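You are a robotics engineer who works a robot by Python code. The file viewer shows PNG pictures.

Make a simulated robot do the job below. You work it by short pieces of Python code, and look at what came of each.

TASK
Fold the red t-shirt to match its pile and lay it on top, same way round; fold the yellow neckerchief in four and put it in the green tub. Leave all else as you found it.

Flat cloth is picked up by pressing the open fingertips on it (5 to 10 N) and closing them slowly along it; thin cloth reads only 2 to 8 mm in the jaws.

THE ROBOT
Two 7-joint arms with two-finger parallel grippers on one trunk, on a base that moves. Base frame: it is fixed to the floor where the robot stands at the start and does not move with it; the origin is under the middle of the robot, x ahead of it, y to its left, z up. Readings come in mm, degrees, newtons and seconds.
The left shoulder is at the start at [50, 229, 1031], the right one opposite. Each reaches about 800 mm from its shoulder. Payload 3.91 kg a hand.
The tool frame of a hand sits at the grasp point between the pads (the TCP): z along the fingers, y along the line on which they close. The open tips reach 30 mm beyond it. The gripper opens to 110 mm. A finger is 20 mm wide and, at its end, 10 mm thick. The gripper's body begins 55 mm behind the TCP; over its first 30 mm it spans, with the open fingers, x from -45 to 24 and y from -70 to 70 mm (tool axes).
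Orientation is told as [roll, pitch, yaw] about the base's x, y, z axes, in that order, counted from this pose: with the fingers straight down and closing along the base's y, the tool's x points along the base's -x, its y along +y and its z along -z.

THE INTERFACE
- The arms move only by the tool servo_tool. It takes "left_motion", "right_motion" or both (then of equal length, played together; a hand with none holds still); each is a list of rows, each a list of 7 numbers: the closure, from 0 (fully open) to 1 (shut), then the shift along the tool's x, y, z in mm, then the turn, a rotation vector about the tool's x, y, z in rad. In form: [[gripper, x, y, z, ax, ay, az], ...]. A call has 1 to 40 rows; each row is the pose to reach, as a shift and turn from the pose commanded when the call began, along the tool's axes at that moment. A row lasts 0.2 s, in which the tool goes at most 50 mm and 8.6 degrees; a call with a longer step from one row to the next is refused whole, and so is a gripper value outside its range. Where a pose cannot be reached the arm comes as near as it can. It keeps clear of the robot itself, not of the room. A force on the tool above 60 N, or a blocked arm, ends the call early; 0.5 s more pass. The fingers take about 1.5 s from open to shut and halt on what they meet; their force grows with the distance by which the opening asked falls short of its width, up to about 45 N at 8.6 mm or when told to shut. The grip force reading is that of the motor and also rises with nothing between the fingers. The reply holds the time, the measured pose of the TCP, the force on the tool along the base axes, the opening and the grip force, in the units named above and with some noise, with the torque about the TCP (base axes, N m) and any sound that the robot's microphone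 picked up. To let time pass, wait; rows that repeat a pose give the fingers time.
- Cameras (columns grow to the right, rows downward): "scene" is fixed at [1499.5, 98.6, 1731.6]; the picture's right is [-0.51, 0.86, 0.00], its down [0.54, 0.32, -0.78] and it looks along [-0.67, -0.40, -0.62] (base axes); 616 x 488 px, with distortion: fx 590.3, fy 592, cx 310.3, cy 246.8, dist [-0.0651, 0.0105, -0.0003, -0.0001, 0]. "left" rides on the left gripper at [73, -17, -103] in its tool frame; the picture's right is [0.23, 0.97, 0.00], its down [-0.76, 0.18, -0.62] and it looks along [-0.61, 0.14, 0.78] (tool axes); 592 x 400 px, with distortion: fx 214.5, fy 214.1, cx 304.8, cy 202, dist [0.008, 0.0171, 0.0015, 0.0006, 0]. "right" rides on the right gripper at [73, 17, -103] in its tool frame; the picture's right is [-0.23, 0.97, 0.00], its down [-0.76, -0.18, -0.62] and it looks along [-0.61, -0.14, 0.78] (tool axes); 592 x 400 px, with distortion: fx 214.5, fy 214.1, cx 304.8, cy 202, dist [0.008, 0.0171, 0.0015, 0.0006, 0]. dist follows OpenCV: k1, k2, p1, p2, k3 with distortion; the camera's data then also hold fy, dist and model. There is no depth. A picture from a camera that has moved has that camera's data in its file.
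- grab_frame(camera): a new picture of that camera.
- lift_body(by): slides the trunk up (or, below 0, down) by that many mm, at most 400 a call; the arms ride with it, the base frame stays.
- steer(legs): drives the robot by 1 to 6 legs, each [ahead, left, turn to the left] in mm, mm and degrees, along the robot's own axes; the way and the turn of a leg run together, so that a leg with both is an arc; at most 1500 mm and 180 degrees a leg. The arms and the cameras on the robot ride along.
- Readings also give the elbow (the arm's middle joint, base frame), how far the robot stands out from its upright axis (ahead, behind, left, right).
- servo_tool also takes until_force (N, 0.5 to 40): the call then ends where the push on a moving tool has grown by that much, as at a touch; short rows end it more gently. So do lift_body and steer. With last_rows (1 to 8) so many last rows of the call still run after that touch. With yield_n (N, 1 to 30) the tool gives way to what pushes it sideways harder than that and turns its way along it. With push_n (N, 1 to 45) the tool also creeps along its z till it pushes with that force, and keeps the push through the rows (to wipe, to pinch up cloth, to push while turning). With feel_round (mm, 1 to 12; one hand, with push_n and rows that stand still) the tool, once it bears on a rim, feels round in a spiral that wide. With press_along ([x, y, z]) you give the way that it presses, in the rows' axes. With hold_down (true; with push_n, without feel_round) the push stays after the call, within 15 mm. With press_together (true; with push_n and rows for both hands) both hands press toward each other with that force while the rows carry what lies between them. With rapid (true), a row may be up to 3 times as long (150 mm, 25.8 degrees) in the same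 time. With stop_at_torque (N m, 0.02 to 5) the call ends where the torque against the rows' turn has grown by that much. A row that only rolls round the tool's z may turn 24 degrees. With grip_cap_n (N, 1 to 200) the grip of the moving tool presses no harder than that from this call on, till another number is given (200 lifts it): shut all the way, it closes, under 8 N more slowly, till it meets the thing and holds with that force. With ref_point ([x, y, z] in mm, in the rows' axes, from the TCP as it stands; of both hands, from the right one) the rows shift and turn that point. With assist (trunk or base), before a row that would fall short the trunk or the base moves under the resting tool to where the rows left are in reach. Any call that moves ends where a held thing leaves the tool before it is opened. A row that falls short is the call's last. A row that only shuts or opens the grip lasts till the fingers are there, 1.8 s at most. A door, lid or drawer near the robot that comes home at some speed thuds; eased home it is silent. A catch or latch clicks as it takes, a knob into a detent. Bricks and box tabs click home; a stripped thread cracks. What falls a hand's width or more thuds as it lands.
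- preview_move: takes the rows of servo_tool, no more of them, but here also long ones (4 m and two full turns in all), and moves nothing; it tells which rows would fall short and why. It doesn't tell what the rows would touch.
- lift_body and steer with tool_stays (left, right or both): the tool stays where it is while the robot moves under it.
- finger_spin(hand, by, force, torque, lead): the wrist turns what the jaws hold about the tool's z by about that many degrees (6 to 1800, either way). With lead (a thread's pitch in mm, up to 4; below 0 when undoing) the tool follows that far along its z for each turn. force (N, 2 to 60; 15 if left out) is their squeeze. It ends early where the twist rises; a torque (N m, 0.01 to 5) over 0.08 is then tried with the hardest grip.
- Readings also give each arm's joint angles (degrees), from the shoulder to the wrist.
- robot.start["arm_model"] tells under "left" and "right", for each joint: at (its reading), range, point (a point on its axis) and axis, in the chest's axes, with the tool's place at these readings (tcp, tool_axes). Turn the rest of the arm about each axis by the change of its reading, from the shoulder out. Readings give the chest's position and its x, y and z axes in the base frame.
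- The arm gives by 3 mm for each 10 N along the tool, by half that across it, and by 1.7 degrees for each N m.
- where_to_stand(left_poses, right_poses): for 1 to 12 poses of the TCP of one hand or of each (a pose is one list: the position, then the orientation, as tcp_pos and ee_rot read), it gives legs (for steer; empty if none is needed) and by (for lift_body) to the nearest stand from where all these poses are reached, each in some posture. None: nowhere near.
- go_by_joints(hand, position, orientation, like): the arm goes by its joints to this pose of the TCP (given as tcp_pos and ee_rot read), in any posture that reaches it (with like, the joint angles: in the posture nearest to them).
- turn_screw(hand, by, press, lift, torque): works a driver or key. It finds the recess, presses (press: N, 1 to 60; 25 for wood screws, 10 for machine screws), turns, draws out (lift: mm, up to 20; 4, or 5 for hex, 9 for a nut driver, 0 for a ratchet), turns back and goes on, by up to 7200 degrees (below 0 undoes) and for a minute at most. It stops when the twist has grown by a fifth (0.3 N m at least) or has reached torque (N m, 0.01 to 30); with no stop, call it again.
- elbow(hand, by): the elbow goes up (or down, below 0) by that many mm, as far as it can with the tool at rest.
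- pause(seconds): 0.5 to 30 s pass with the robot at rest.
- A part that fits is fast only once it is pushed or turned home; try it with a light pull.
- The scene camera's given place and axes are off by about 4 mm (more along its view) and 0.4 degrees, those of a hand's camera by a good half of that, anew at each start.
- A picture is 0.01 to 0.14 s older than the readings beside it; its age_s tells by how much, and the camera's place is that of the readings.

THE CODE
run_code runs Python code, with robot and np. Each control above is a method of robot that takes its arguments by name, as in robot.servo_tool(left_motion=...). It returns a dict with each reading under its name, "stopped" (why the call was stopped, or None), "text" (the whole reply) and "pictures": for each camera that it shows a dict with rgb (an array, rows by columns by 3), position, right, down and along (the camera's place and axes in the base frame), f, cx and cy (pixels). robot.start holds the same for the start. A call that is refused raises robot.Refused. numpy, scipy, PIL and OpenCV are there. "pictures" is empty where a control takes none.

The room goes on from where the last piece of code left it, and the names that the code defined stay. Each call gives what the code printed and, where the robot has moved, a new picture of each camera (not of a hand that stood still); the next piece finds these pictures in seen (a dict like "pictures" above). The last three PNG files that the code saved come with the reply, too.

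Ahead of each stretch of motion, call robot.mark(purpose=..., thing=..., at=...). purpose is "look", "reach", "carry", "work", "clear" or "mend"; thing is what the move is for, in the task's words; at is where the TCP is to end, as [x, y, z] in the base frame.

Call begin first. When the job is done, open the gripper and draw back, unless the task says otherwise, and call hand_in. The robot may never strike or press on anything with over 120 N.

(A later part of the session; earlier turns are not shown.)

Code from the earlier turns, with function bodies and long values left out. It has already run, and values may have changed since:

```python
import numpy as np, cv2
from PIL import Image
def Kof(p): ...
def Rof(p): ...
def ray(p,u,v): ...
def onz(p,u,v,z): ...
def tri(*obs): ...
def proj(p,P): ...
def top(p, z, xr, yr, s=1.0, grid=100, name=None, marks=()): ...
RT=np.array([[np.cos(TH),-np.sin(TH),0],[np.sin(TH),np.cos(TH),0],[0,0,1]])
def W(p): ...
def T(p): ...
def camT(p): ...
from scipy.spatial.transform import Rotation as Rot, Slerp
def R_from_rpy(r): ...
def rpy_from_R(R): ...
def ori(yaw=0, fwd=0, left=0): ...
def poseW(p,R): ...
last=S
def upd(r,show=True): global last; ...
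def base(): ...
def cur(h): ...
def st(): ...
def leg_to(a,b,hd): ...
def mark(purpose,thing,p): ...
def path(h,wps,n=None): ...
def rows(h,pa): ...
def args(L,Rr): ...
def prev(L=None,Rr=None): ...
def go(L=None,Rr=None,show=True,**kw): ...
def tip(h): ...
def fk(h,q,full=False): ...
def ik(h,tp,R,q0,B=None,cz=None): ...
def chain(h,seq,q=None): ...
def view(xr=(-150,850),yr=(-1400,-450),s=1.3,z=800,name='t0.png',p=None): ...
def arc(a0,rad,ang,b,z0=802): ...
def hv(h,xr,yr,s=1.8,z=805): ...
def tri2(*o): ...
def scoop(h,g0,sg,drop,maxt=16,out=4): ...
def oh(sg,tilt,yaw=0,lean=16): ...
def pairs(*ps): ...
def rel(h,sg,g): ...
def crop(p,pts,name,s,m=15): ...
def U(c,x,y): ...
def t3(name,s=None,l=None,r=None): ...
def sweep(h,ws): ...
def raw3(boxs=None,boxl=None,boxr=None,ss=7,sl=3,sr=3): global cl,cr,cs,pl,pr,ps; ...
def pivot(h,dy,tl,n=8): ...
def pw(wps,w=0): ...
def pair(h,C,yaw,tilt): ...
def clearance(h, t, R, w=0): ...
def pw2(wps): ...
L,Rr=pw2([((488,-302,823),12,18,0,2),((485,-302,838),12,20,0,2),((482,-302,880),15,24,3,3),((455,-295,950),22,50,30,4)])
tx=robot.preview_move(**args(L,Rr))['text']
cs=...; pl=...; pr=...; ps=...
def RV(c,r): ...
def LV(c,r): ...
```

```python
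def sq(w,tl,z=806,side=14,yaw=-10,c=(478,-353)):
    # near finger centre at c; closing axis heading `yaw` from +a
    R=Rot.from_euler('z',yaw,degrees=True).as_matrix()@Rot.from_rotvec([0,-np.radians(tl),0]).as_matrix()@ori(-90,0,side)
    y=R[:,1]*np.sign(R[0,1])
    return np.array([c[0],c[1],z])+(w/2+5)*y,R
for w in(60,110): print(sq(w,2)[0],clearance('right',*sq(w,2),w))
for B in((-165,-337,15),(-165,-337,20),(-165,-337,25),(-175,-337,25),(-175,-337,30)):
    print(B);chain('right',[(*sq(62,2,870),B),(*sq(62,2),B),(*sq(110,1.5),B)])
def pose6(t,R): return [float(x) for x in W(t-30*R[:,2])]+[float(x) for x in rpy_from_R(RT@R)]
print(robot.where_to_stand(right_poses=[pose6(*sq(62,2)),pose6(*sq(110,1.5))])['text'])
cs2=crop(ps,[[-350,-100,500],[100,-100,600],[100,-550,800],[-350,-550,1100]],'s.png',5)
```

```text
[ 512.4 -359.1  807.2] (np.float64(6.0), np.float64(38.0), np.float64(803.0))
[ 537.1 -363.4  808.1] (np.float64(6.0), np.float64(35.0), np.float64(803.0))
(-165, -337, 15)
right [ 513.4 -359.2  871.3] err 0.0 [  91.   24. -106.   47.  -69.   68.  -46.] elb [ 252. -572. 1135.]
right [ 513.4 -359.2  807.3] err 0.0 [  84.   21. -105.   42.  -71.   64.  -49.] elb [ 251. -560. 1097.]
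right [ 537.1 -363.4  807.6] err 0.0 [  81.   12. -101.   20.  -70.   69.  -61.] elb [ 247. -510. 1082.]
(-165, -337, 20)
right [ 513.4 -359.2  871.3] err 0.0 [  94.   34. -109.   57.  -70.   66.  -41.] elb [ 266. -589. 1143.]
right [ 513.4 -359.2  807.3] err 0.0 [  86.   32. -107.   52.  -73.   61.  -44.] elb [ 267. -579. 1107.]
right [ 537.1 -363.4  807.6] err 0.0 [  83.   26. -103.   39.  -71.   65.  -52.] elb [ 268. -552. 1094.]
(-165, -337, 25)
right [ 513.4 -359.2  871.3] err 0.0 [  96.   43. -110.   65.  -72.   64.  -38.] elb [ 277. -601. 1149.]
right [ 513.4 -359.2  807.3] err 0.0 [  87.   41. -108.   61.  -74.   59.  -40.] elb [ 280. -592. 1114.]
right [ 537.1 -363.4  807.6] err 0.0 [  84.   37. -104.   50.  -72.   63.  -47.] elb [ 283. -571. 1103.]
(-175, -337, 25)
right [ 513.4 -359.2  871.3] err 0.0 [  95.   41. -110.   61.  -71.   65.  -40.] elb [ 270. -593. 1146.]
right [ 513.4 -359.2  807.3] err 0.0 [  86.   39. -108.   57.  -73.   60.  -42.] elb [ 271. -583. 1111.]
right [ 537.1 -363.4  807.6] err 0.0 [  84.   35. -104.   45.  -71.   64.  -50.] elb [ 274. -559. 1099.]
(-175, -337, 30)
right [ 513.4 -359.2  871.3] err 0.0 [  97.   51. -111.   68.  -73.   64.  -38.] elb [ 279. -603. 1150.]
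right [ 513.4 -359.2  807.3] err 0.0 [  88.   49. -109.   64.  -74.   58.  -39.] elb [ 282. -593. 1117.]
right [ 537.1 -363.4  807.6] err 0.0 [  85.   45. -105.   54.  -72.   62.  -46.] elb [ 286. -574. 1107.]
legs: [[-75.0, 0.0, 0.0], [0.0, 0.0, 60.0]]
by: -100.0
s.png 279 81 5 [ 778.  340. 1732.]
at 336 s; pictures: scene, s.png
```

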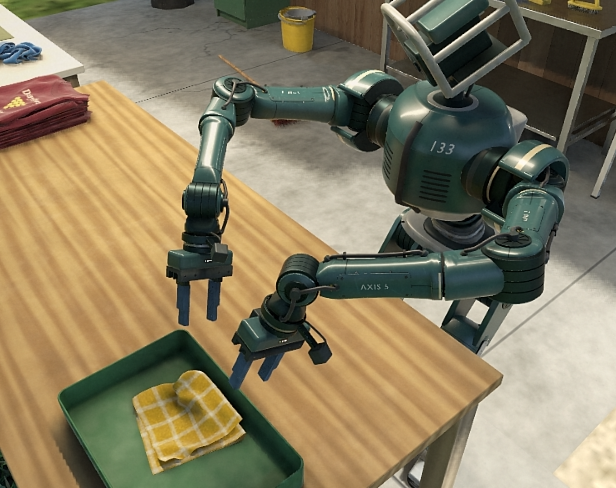

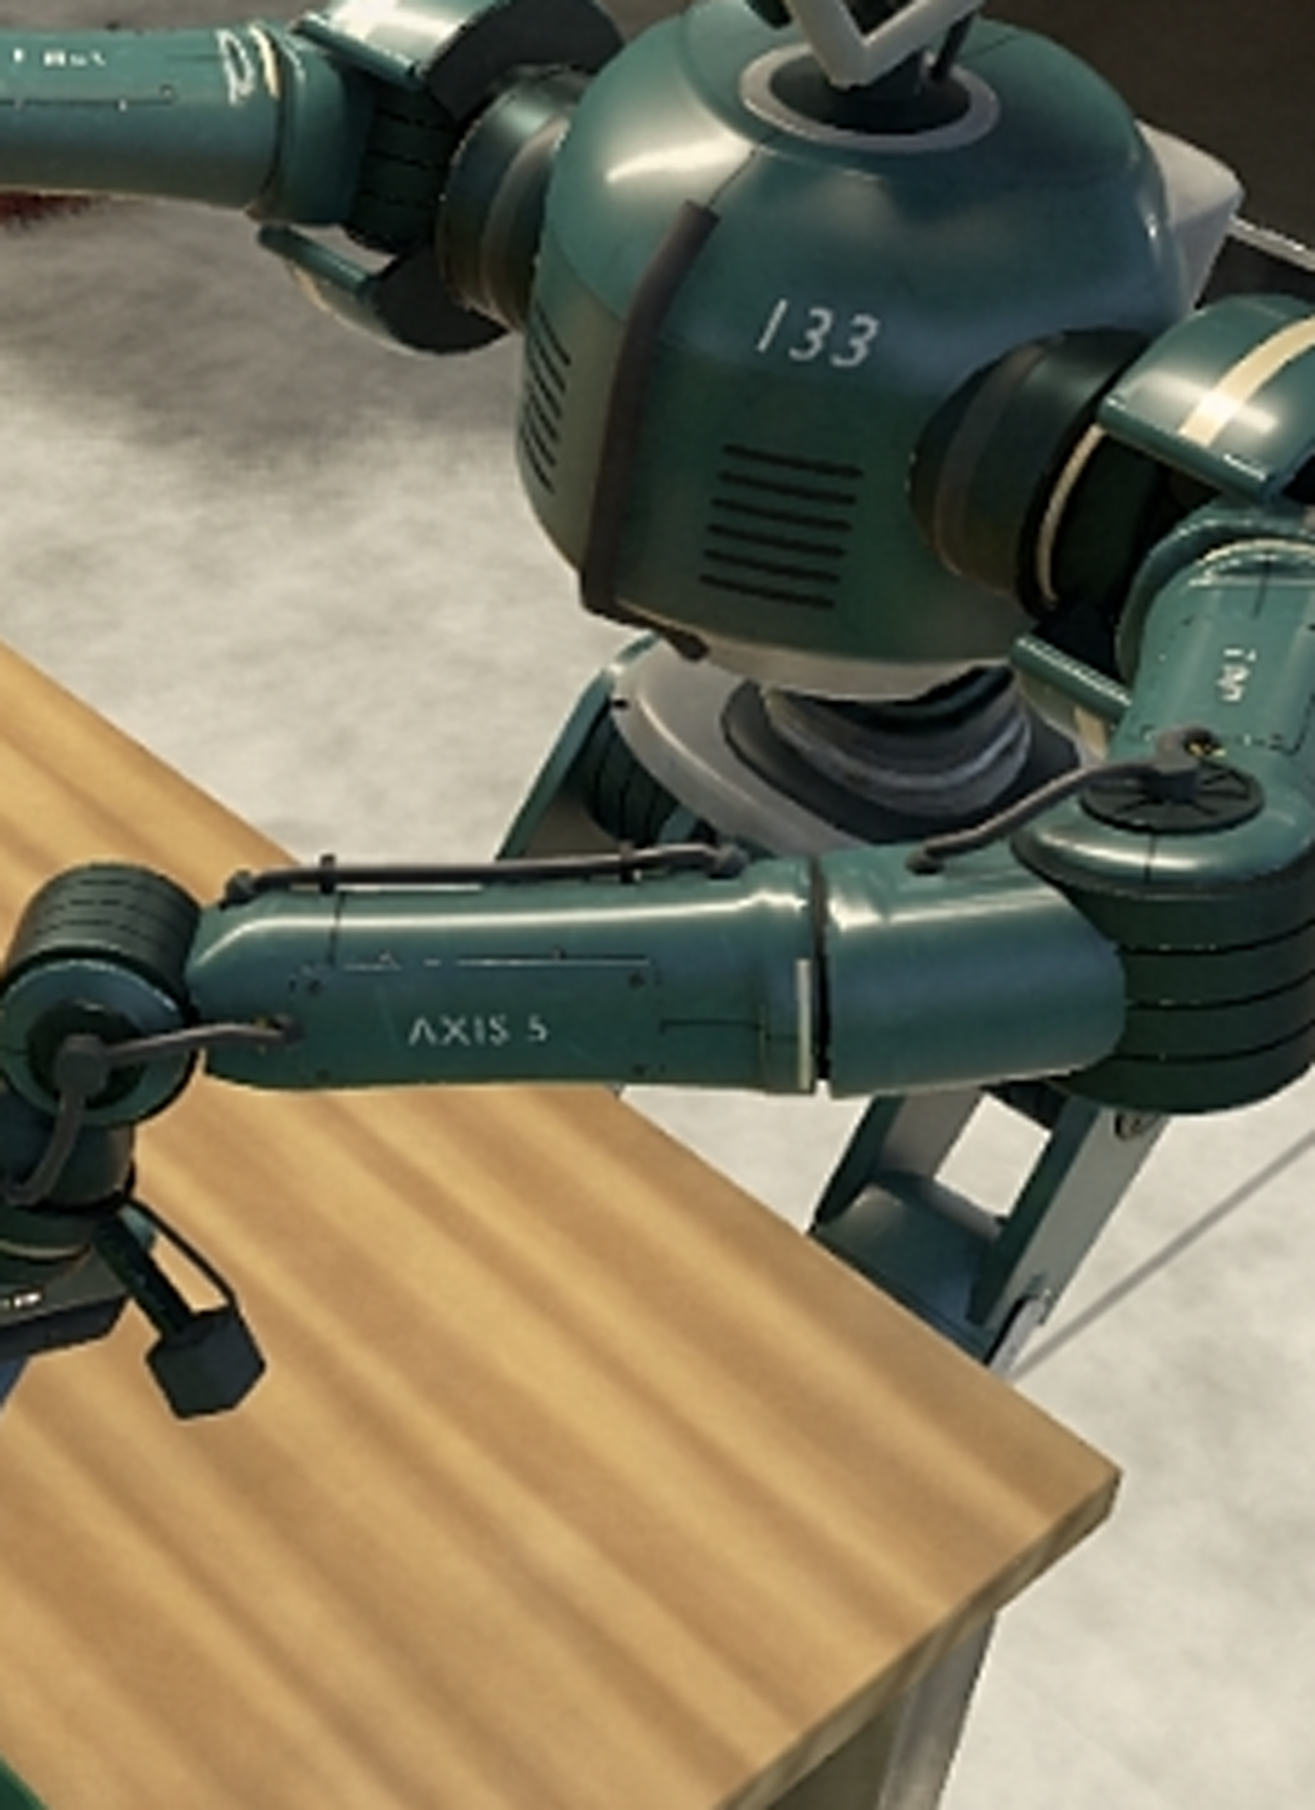

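```python
mark('mend','yellow neckerchief',(535,-370,838))
upd(robot.steer(legs=[leg_to(-170,-362,22)],tool_stays='right'))
Rr=[(*sq(66,4,895),66,4),(*sq(66,3,862),66,2)]
tx=robot.preview_move(**args(None,Rr+[(*sq(66,3,806),66,2),(*sq(110,1.7,806),110,2)]))['text'];print(tx)
if tx.startswith('every') and not last['stopped']:
    go(None,Rr)
    pr=hv('right',(420,680),(-460,-200),s=3.5,z=815)
    ps=camT(robot.grab_frame(camera='scene')['pictures']['scene'])
    cs=crop(ps,[[450,-180,800],[680,-200,800],[680,-430,800],[450,-430,900]],'s.png',6)
```

```text
t 340.0 stopped: None base [-173.3 -360.    21.9] chest z 1133.1
  left tcp [351.1 -16.9 978.8] tip [363.2 -17.6 951.4] rpy [ 22.1  -9.2 -71.8] F [0.1 0.5 0. ] w 49.9 gf 0.1 q [ 103.   28. -108.   78.   94.  -60.  -42.] elb [  -3.   95. 1192.]
  right tcp [ 440.8 -387.   974.4] tip [ 451.5 -376.7  948.3] rpy [ 23.6  18.4 -82. ] F [-0.2 -0.2  0. ] w 49.9 gf 0.0 q [ 113.   53. -120.   99.  -90.   50.  -26.] elb [ 223. -704. 1202.]
  > stops so far: 1
every row is in reach
t 341.7 stopped: None base [-173.2 -359.9   21.9] chest z 1133.1
  left tcp [351.2 -16.7 978.8] tip [363.3 -17.4 951.4] rpy [ 22.1  -9.2 -71.8] F [0.2 0.6 0.2] w 49.9 gf 0.0 q [ 103.   28. -108.   78.   94.  -60.  -42.] elb [  -3.   95. 1192.]
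  right tcp [ 512.5 -366.3  892.8] tip [ 515.3 -359.5  863.7] rpy [  3.2  13.9 -99.3] F [-0.3 -0.3  0.1] w 66.0 gf 0.0 q [  95.   32. -114.   56.  -68.   62.  -40.] elb [ 268. -593. 1149.]
  > right joints allow a turn about the tool's z of: [220.0, -130.0]
  > stops so far: 1
s.png 76 308 6 [ 778.  340. 1732.]
at 342 s; pictures: scene, right, left, r.png, s.png
```

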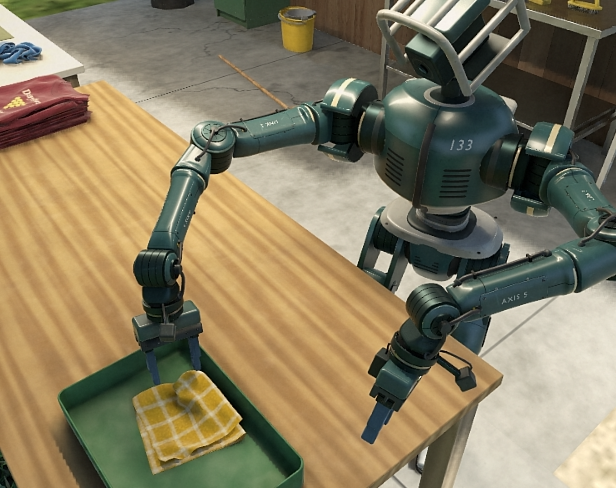

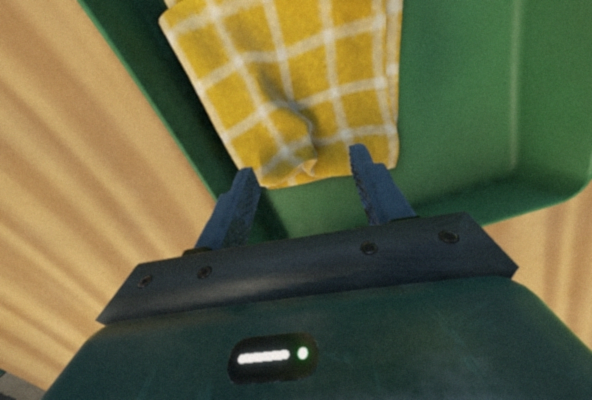

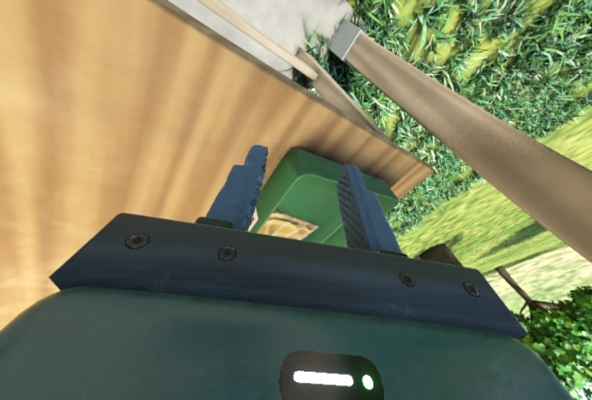

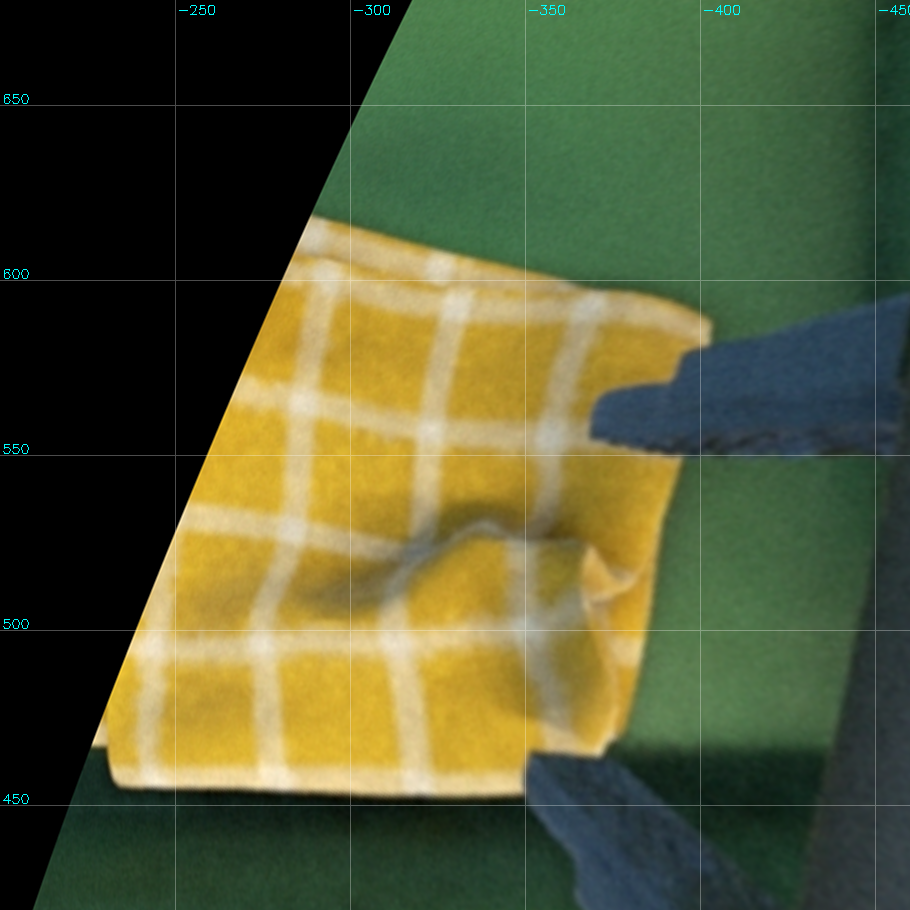

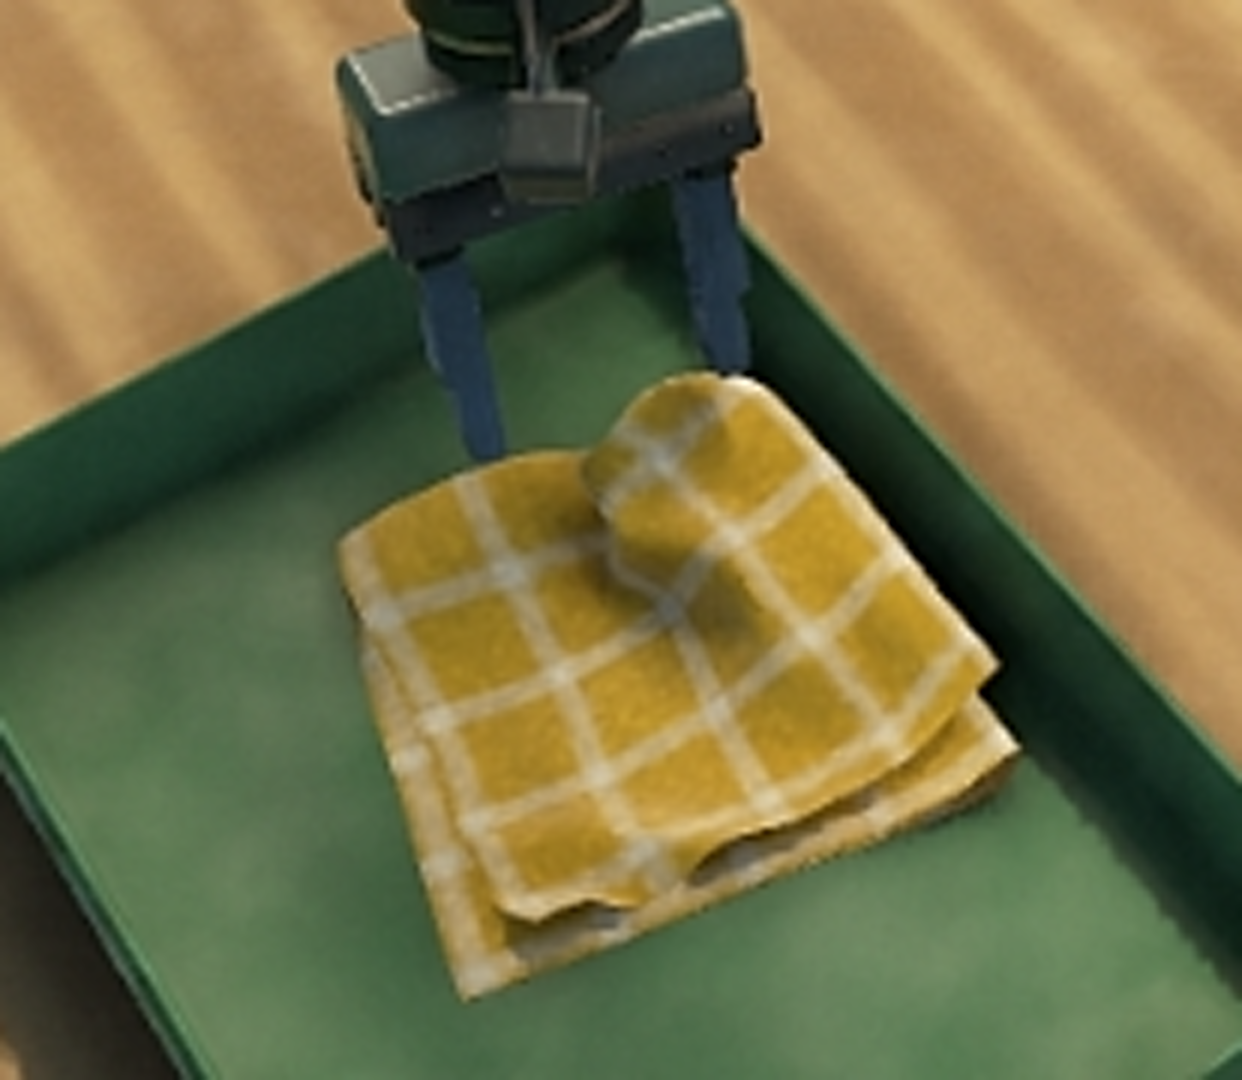

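```python
c=(481,-350)
go(None,[(*sq(64,2.4,825,c=c),64,3)],show=False)
go(None,[(*sq(64,2.4,802,c=c),64,4)],until_force=3)
z0=tip('right')[2]-37*np.sin(np.radians(2.4));print(z0)
if z0<814:
    wl=[(*sq(64,2.4,z0-.7,c=c),64,2)]+[(*sq(w,np.interp(w,[64,110],[2.4,1.4]),z0-.7,c=c),w,1) for w in np.linspace(69,110,9)]
    go(None,wl,push_n=4)
pr=hv('right',(420,680),(-460,-200),s=3.5,z=810)
ps=camT(robot.grab_frame(camera='scene')['pictures']['scene'])
cs=crop(ps,[[450,-180,800],[680,-200,800],[680,-430,800],[450,-430,900]],'s.png',6)
```

```text
t 344.3 stopped: stopped in row 4 (right hand): the force on the tool changed by as much as was asked; the commanded pose now lies on the row's line, as far along as the tool got base [-173.2 -359.9   21.9] chest z 1133.1
  left tcp [351.  -16.7 978.7] tip [363.1 -17.3 951.3] rpy [ 22.1  -9.2 -71.8] F [0.1 0.3 0.3] w 49.9 gf 0.1 q [ 103.   28. -108.   78.   94.  -60.  -42.] elb [  -3.   95. 1192.]
  right tcp [ 515.1 -362.7  841.9] tip [ 517.6 -355.7  812.8] rpy [  2.4  14.1 -99.5] F [-0.6  0.1  1.7] w 62.9 gf 0.1 q [  88.   30. -112.   50.  -67.   59.  -44.] elb [ 268. -577. 1117.]
  > right joints allow a turn about the tool's z of: [220.0, -130.0]
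  > stops so far: 1
  > stopped in row 4 (right hand): the force on the tool changed by as much as was asked; the commanded pose now lies on the row's line, as far along as the tool got
811.2799626296702
t 346.9 stopped: None base [-173.3 -359.9   21.9] chest z 1133.2
  left tcp [350.9 -16.7 979. ] tip [363.  -17.4 951.6] rpy [ 22.1  -9.2 -71.8] F [0.2 0.4 0.1] w 49.9 gf 0.1 q [ 103.   28. -108.   78.   94.  -60.  -42.] elb [  -3.   95. 1192.]
  right tcp [ 537.5 -366.9  837.9] tip [ 539.3 -359.9  808.8] rpy [  1.1  13.9 -99.5] F [-1.  -0.2  2.7] w 110.0 gf 0.1 q [  85.   23. -109.   34.  -64.   64.  -53.] elb [ 269. -544. 1099.]
  > right joints allow a turn about the tool's z of: [230.0, -120.0]
  > stops so far: 1
s.png 76 308 6 [ 778.  340. 1732.]
at 347 s; pictures: scene, right, r.png, s.png
```

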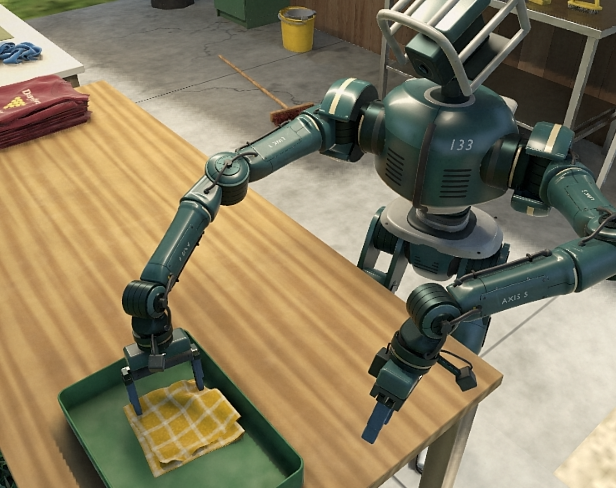

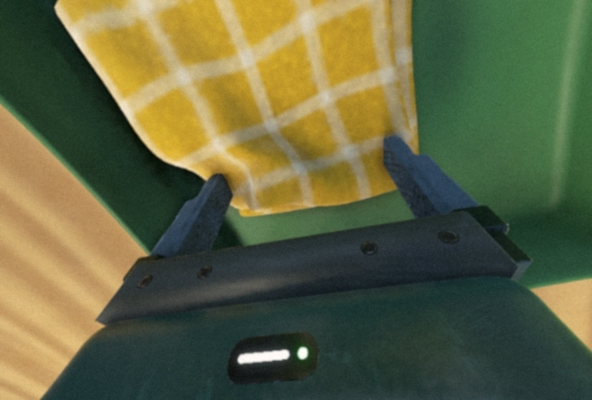

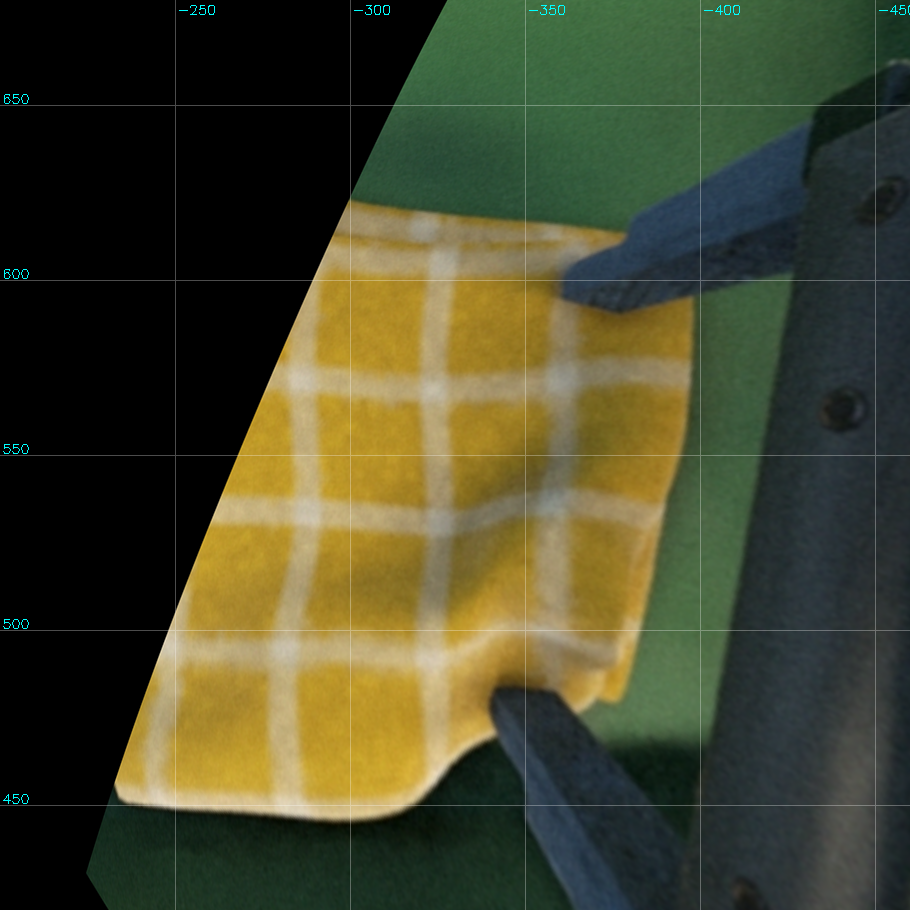

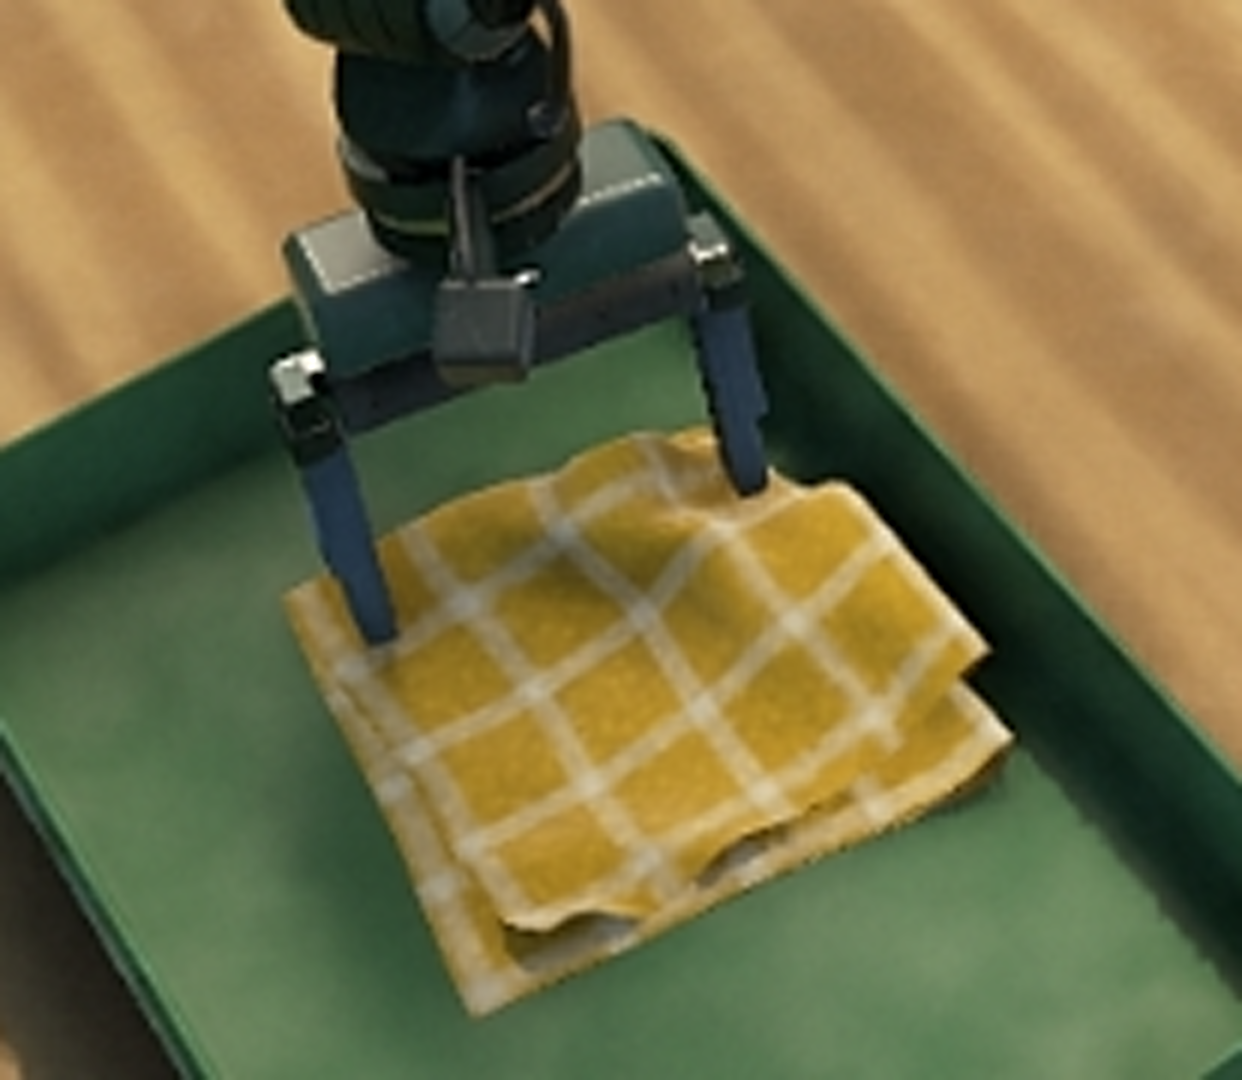

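```python
mark('clear','yellow neckerchief',(440,-400,985))
t,R=tip('right'),cur('right')[1]
go(None,[(t+[0,0,15],R,110,2),(t+[-3,-6,80],R,110,3),((450,-392,960),ori(-95,20,14),110,4)])
pr=hv('right',(420,680),(-460,-200),s=3.5,z=812)
ps=camT(robot.grab_frame(camera='scene')['pictures']['scene'])
cs=crop(ps,[[450,-180,800],[680,-200,800],[680,-430,800],[450,-430,850]],'s.png',8)
cam=view((400,760),(-500,-100),z=810,s=2.5)
```

```text
t 349.3 stopped: None base [-173.2 -359.9   21.9] chest z 1133.6
  left tcp [351.4 -16.4 978.3] tip [363.5 -17.1 950.8] rpy [ 22.   -9.2 -71.8] F [ 0.5  0.5 -0.2] w 49.9 gf 0.0 q [ 103.   28. -108.   78.   94.  -60.  -42.] elb [  -3.   96. 1192.]
  right tcp [ 440.6 -398.3  985.9] tip [ 450.9 -391.3  958.6] rpy [ 19.6  15.3 -92.5] F [-0.2  0.3  0.1] w 110.0 gf 0.1 q [ 115.   52. -119.   98.  -90.   58.  -17.] elb [ 224. -698. 1211.]
  > right joints allow a turn about the tool's z of: [190.0, -150.0]
  > stops so far: 1
s.png 76 325 8 [ 778.  340. 1732.]
at 349 s; pictures: scene, right, r.png, s.png, t0.png
```

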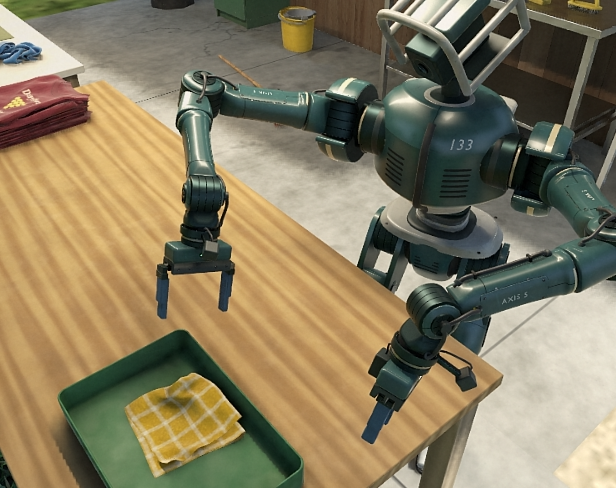

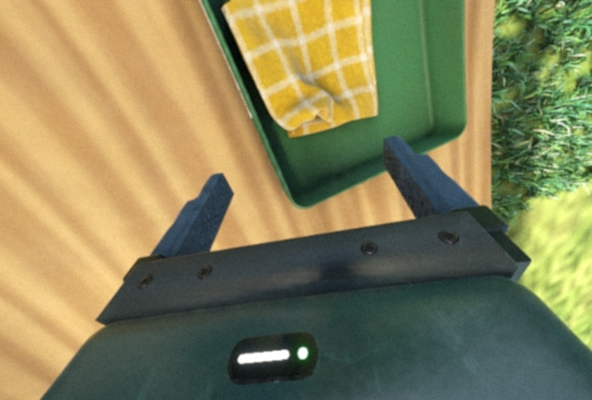

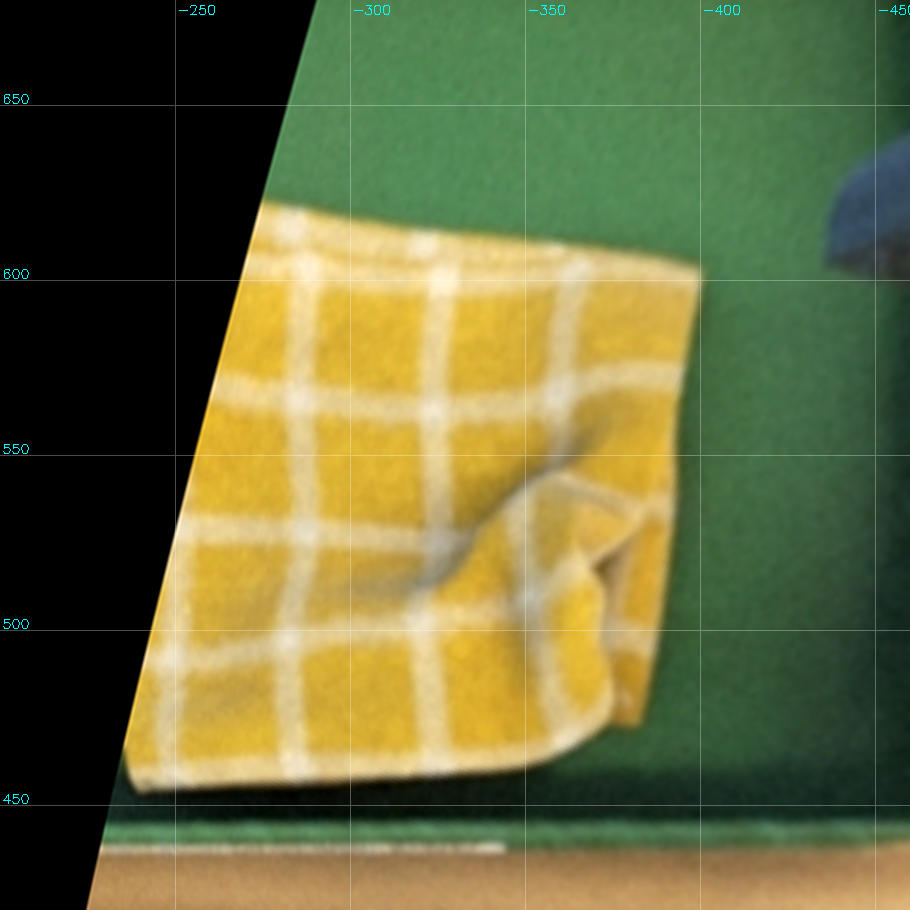

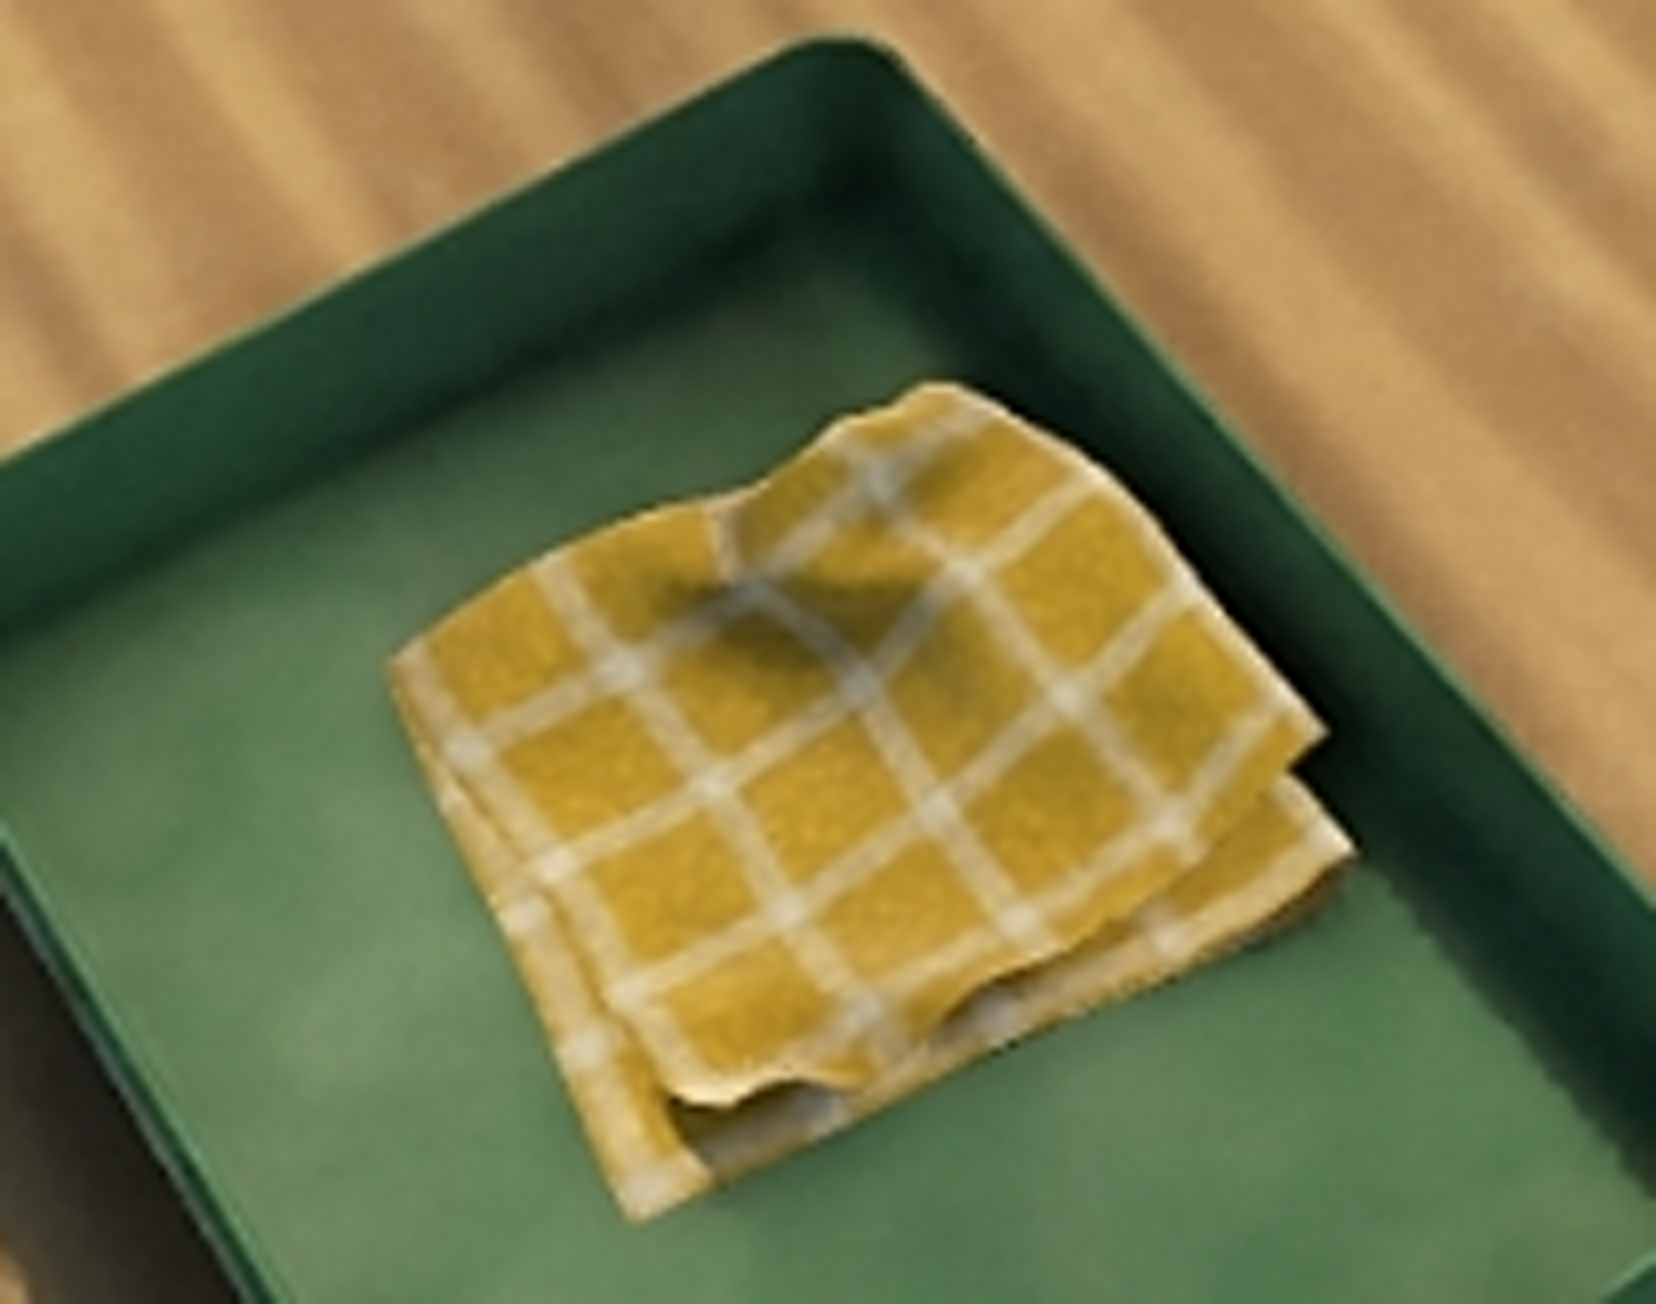

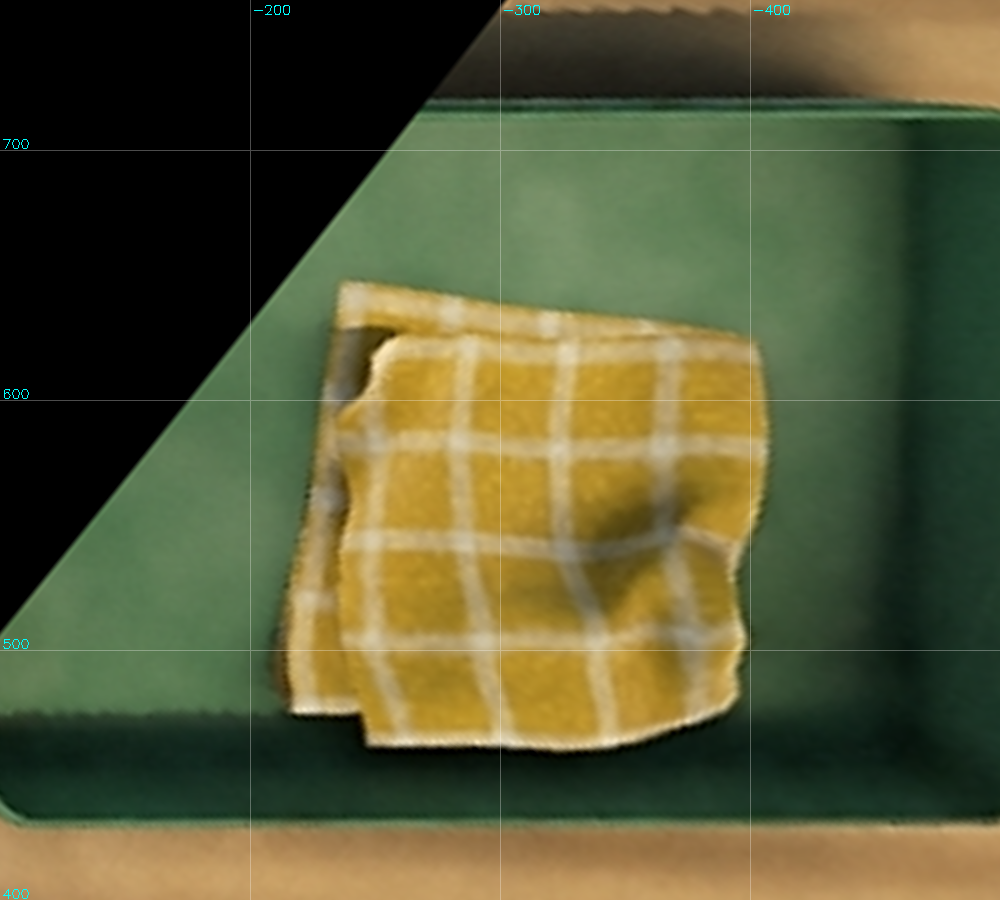

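```python
mark('clear','yellow neckerchief',(275,-440,1020))
tl,Rl=tip('left'),cur('left')[1];tr,Rr_=tip('right'),cur('right')[1]
go([(tl+[-110,-30,30],Rl,110,6)],[(tr+[-165,-42,35],Rr_,110,6)])
now=robot.grab_frame(camera='scene')['pictures']['scene']['rgb'];s0=robot.start['pictures']['scene']['rgb']
Image.fromarray(np.hstack([s0,now])).save('cmp.png')
Image.fromarray(cv2.resize(np.hstack([s0[30:180,0:150],now[30:180,0:150]]),None,fx=5,fy=5,interpolation=cv2.INTER_CUBIC)).save('pile.png')
ps=camT(robot.grab_frame(camera='scene')['pictures']['scene'])
print('hump',tri((ps,*U(cs,877,483)),(pr,*proj(pr,[680-603/3.5,-200-530/3.5,812])[0])),'flat',tri((ps,*U(cs,710,785)),(pr,*proj(pr,[680-412/3.5,-200-433/3.5,812])[0])))
```

```text
t 350.9 stopped: None base [-173.3 -359.9   21.9] chest z 1133.5
  left tcp [ 240.9  -46.8 1008.2] tip [253.  -47.6 980.8] rpy [ 22.1  -9.5 -71.7] F [0.6 0.6 0.1] w 109.7 gf 0.1 q [ 112.   43. -108.  109.   88.  -64.  -24.] elb [ -75.  137. 1218.]
  right tcp [ 274.9 -440.5 1021. ] tip [ 285.2 -433.5  993.7] rpy [ 19.5  15.1 -92.4] F [ 0.1 -0.1  0.1] w 110.0 gf 0.1 q [ 130.   70. -119.  136.  -94.   72.    3.] elb [ 159. -781. 1204.]
  > left joints allow a turn about the tool's z of: [140.0, -190.0]
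  > right joints allow a turn about the tool's z of: [170.0, -170.0]
  > stops so far: 1
hump (array([ 508. , -355.3,  829.8]), [6.3, 6.3]) flat (array([ 574. , -326.2,  799.3]), [6.6, 6.6])
at 351 s; pictures: scene, right, left, cmp.png, pile.png
```

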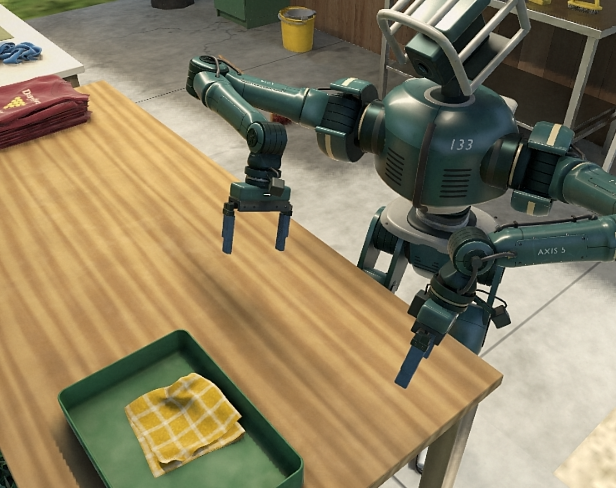

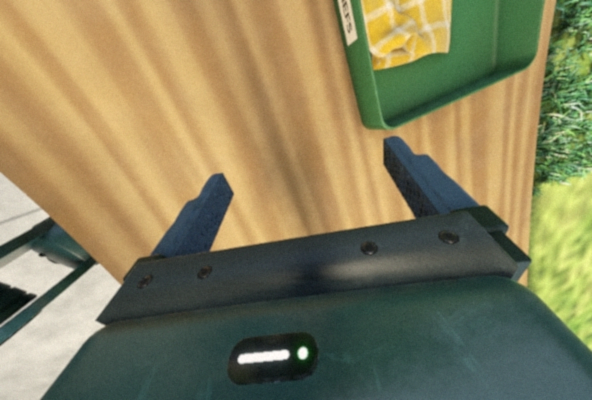

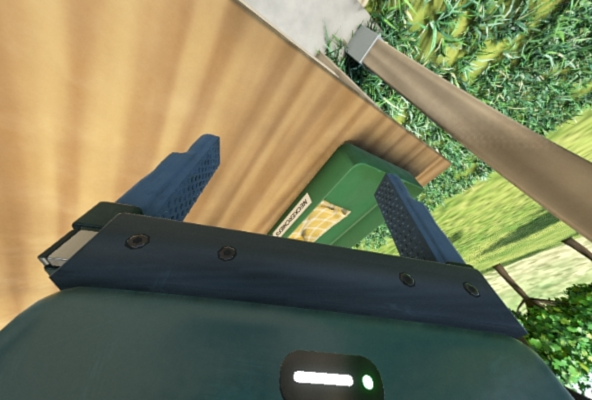

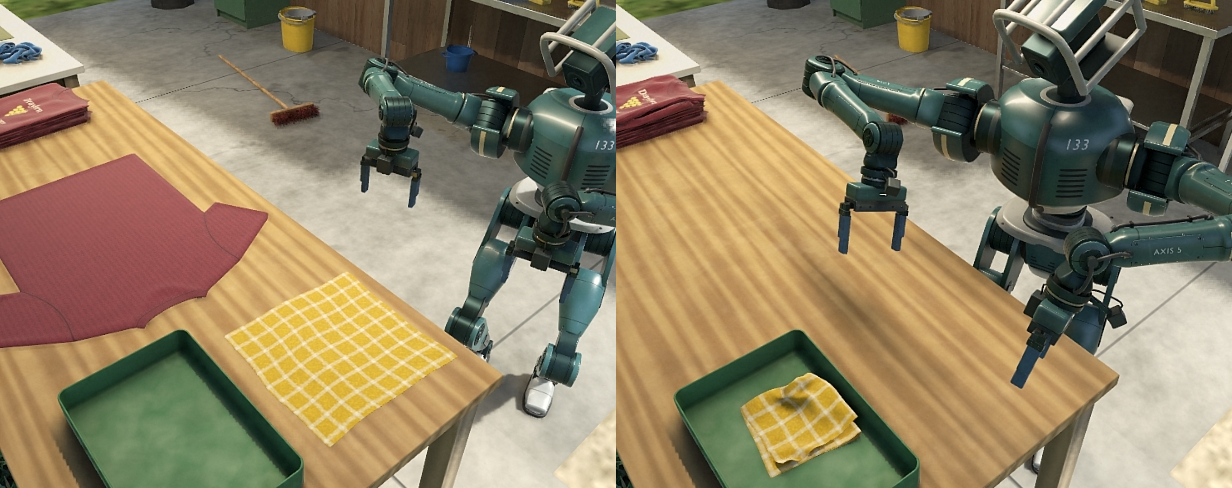

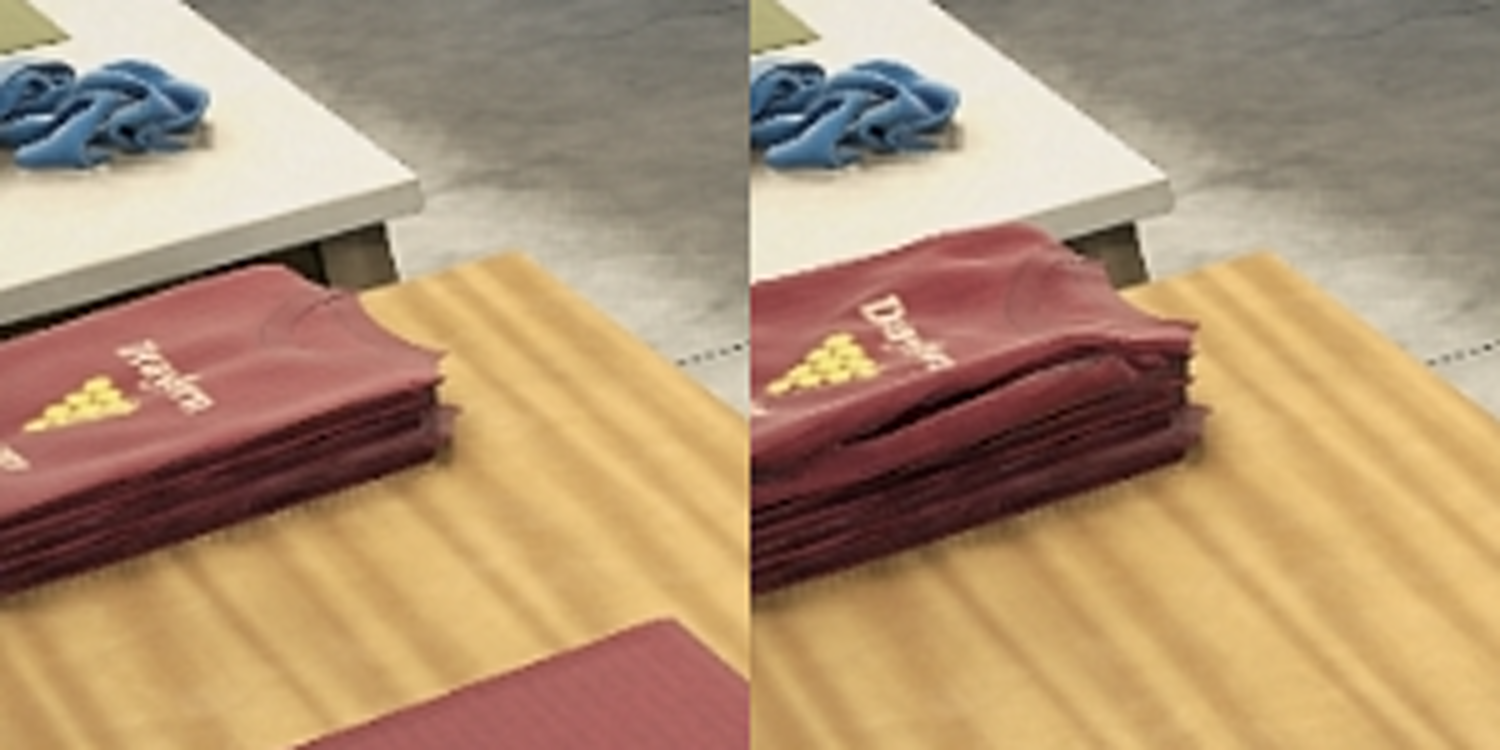

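Request:
hand_in()

```text
Handed in.
```

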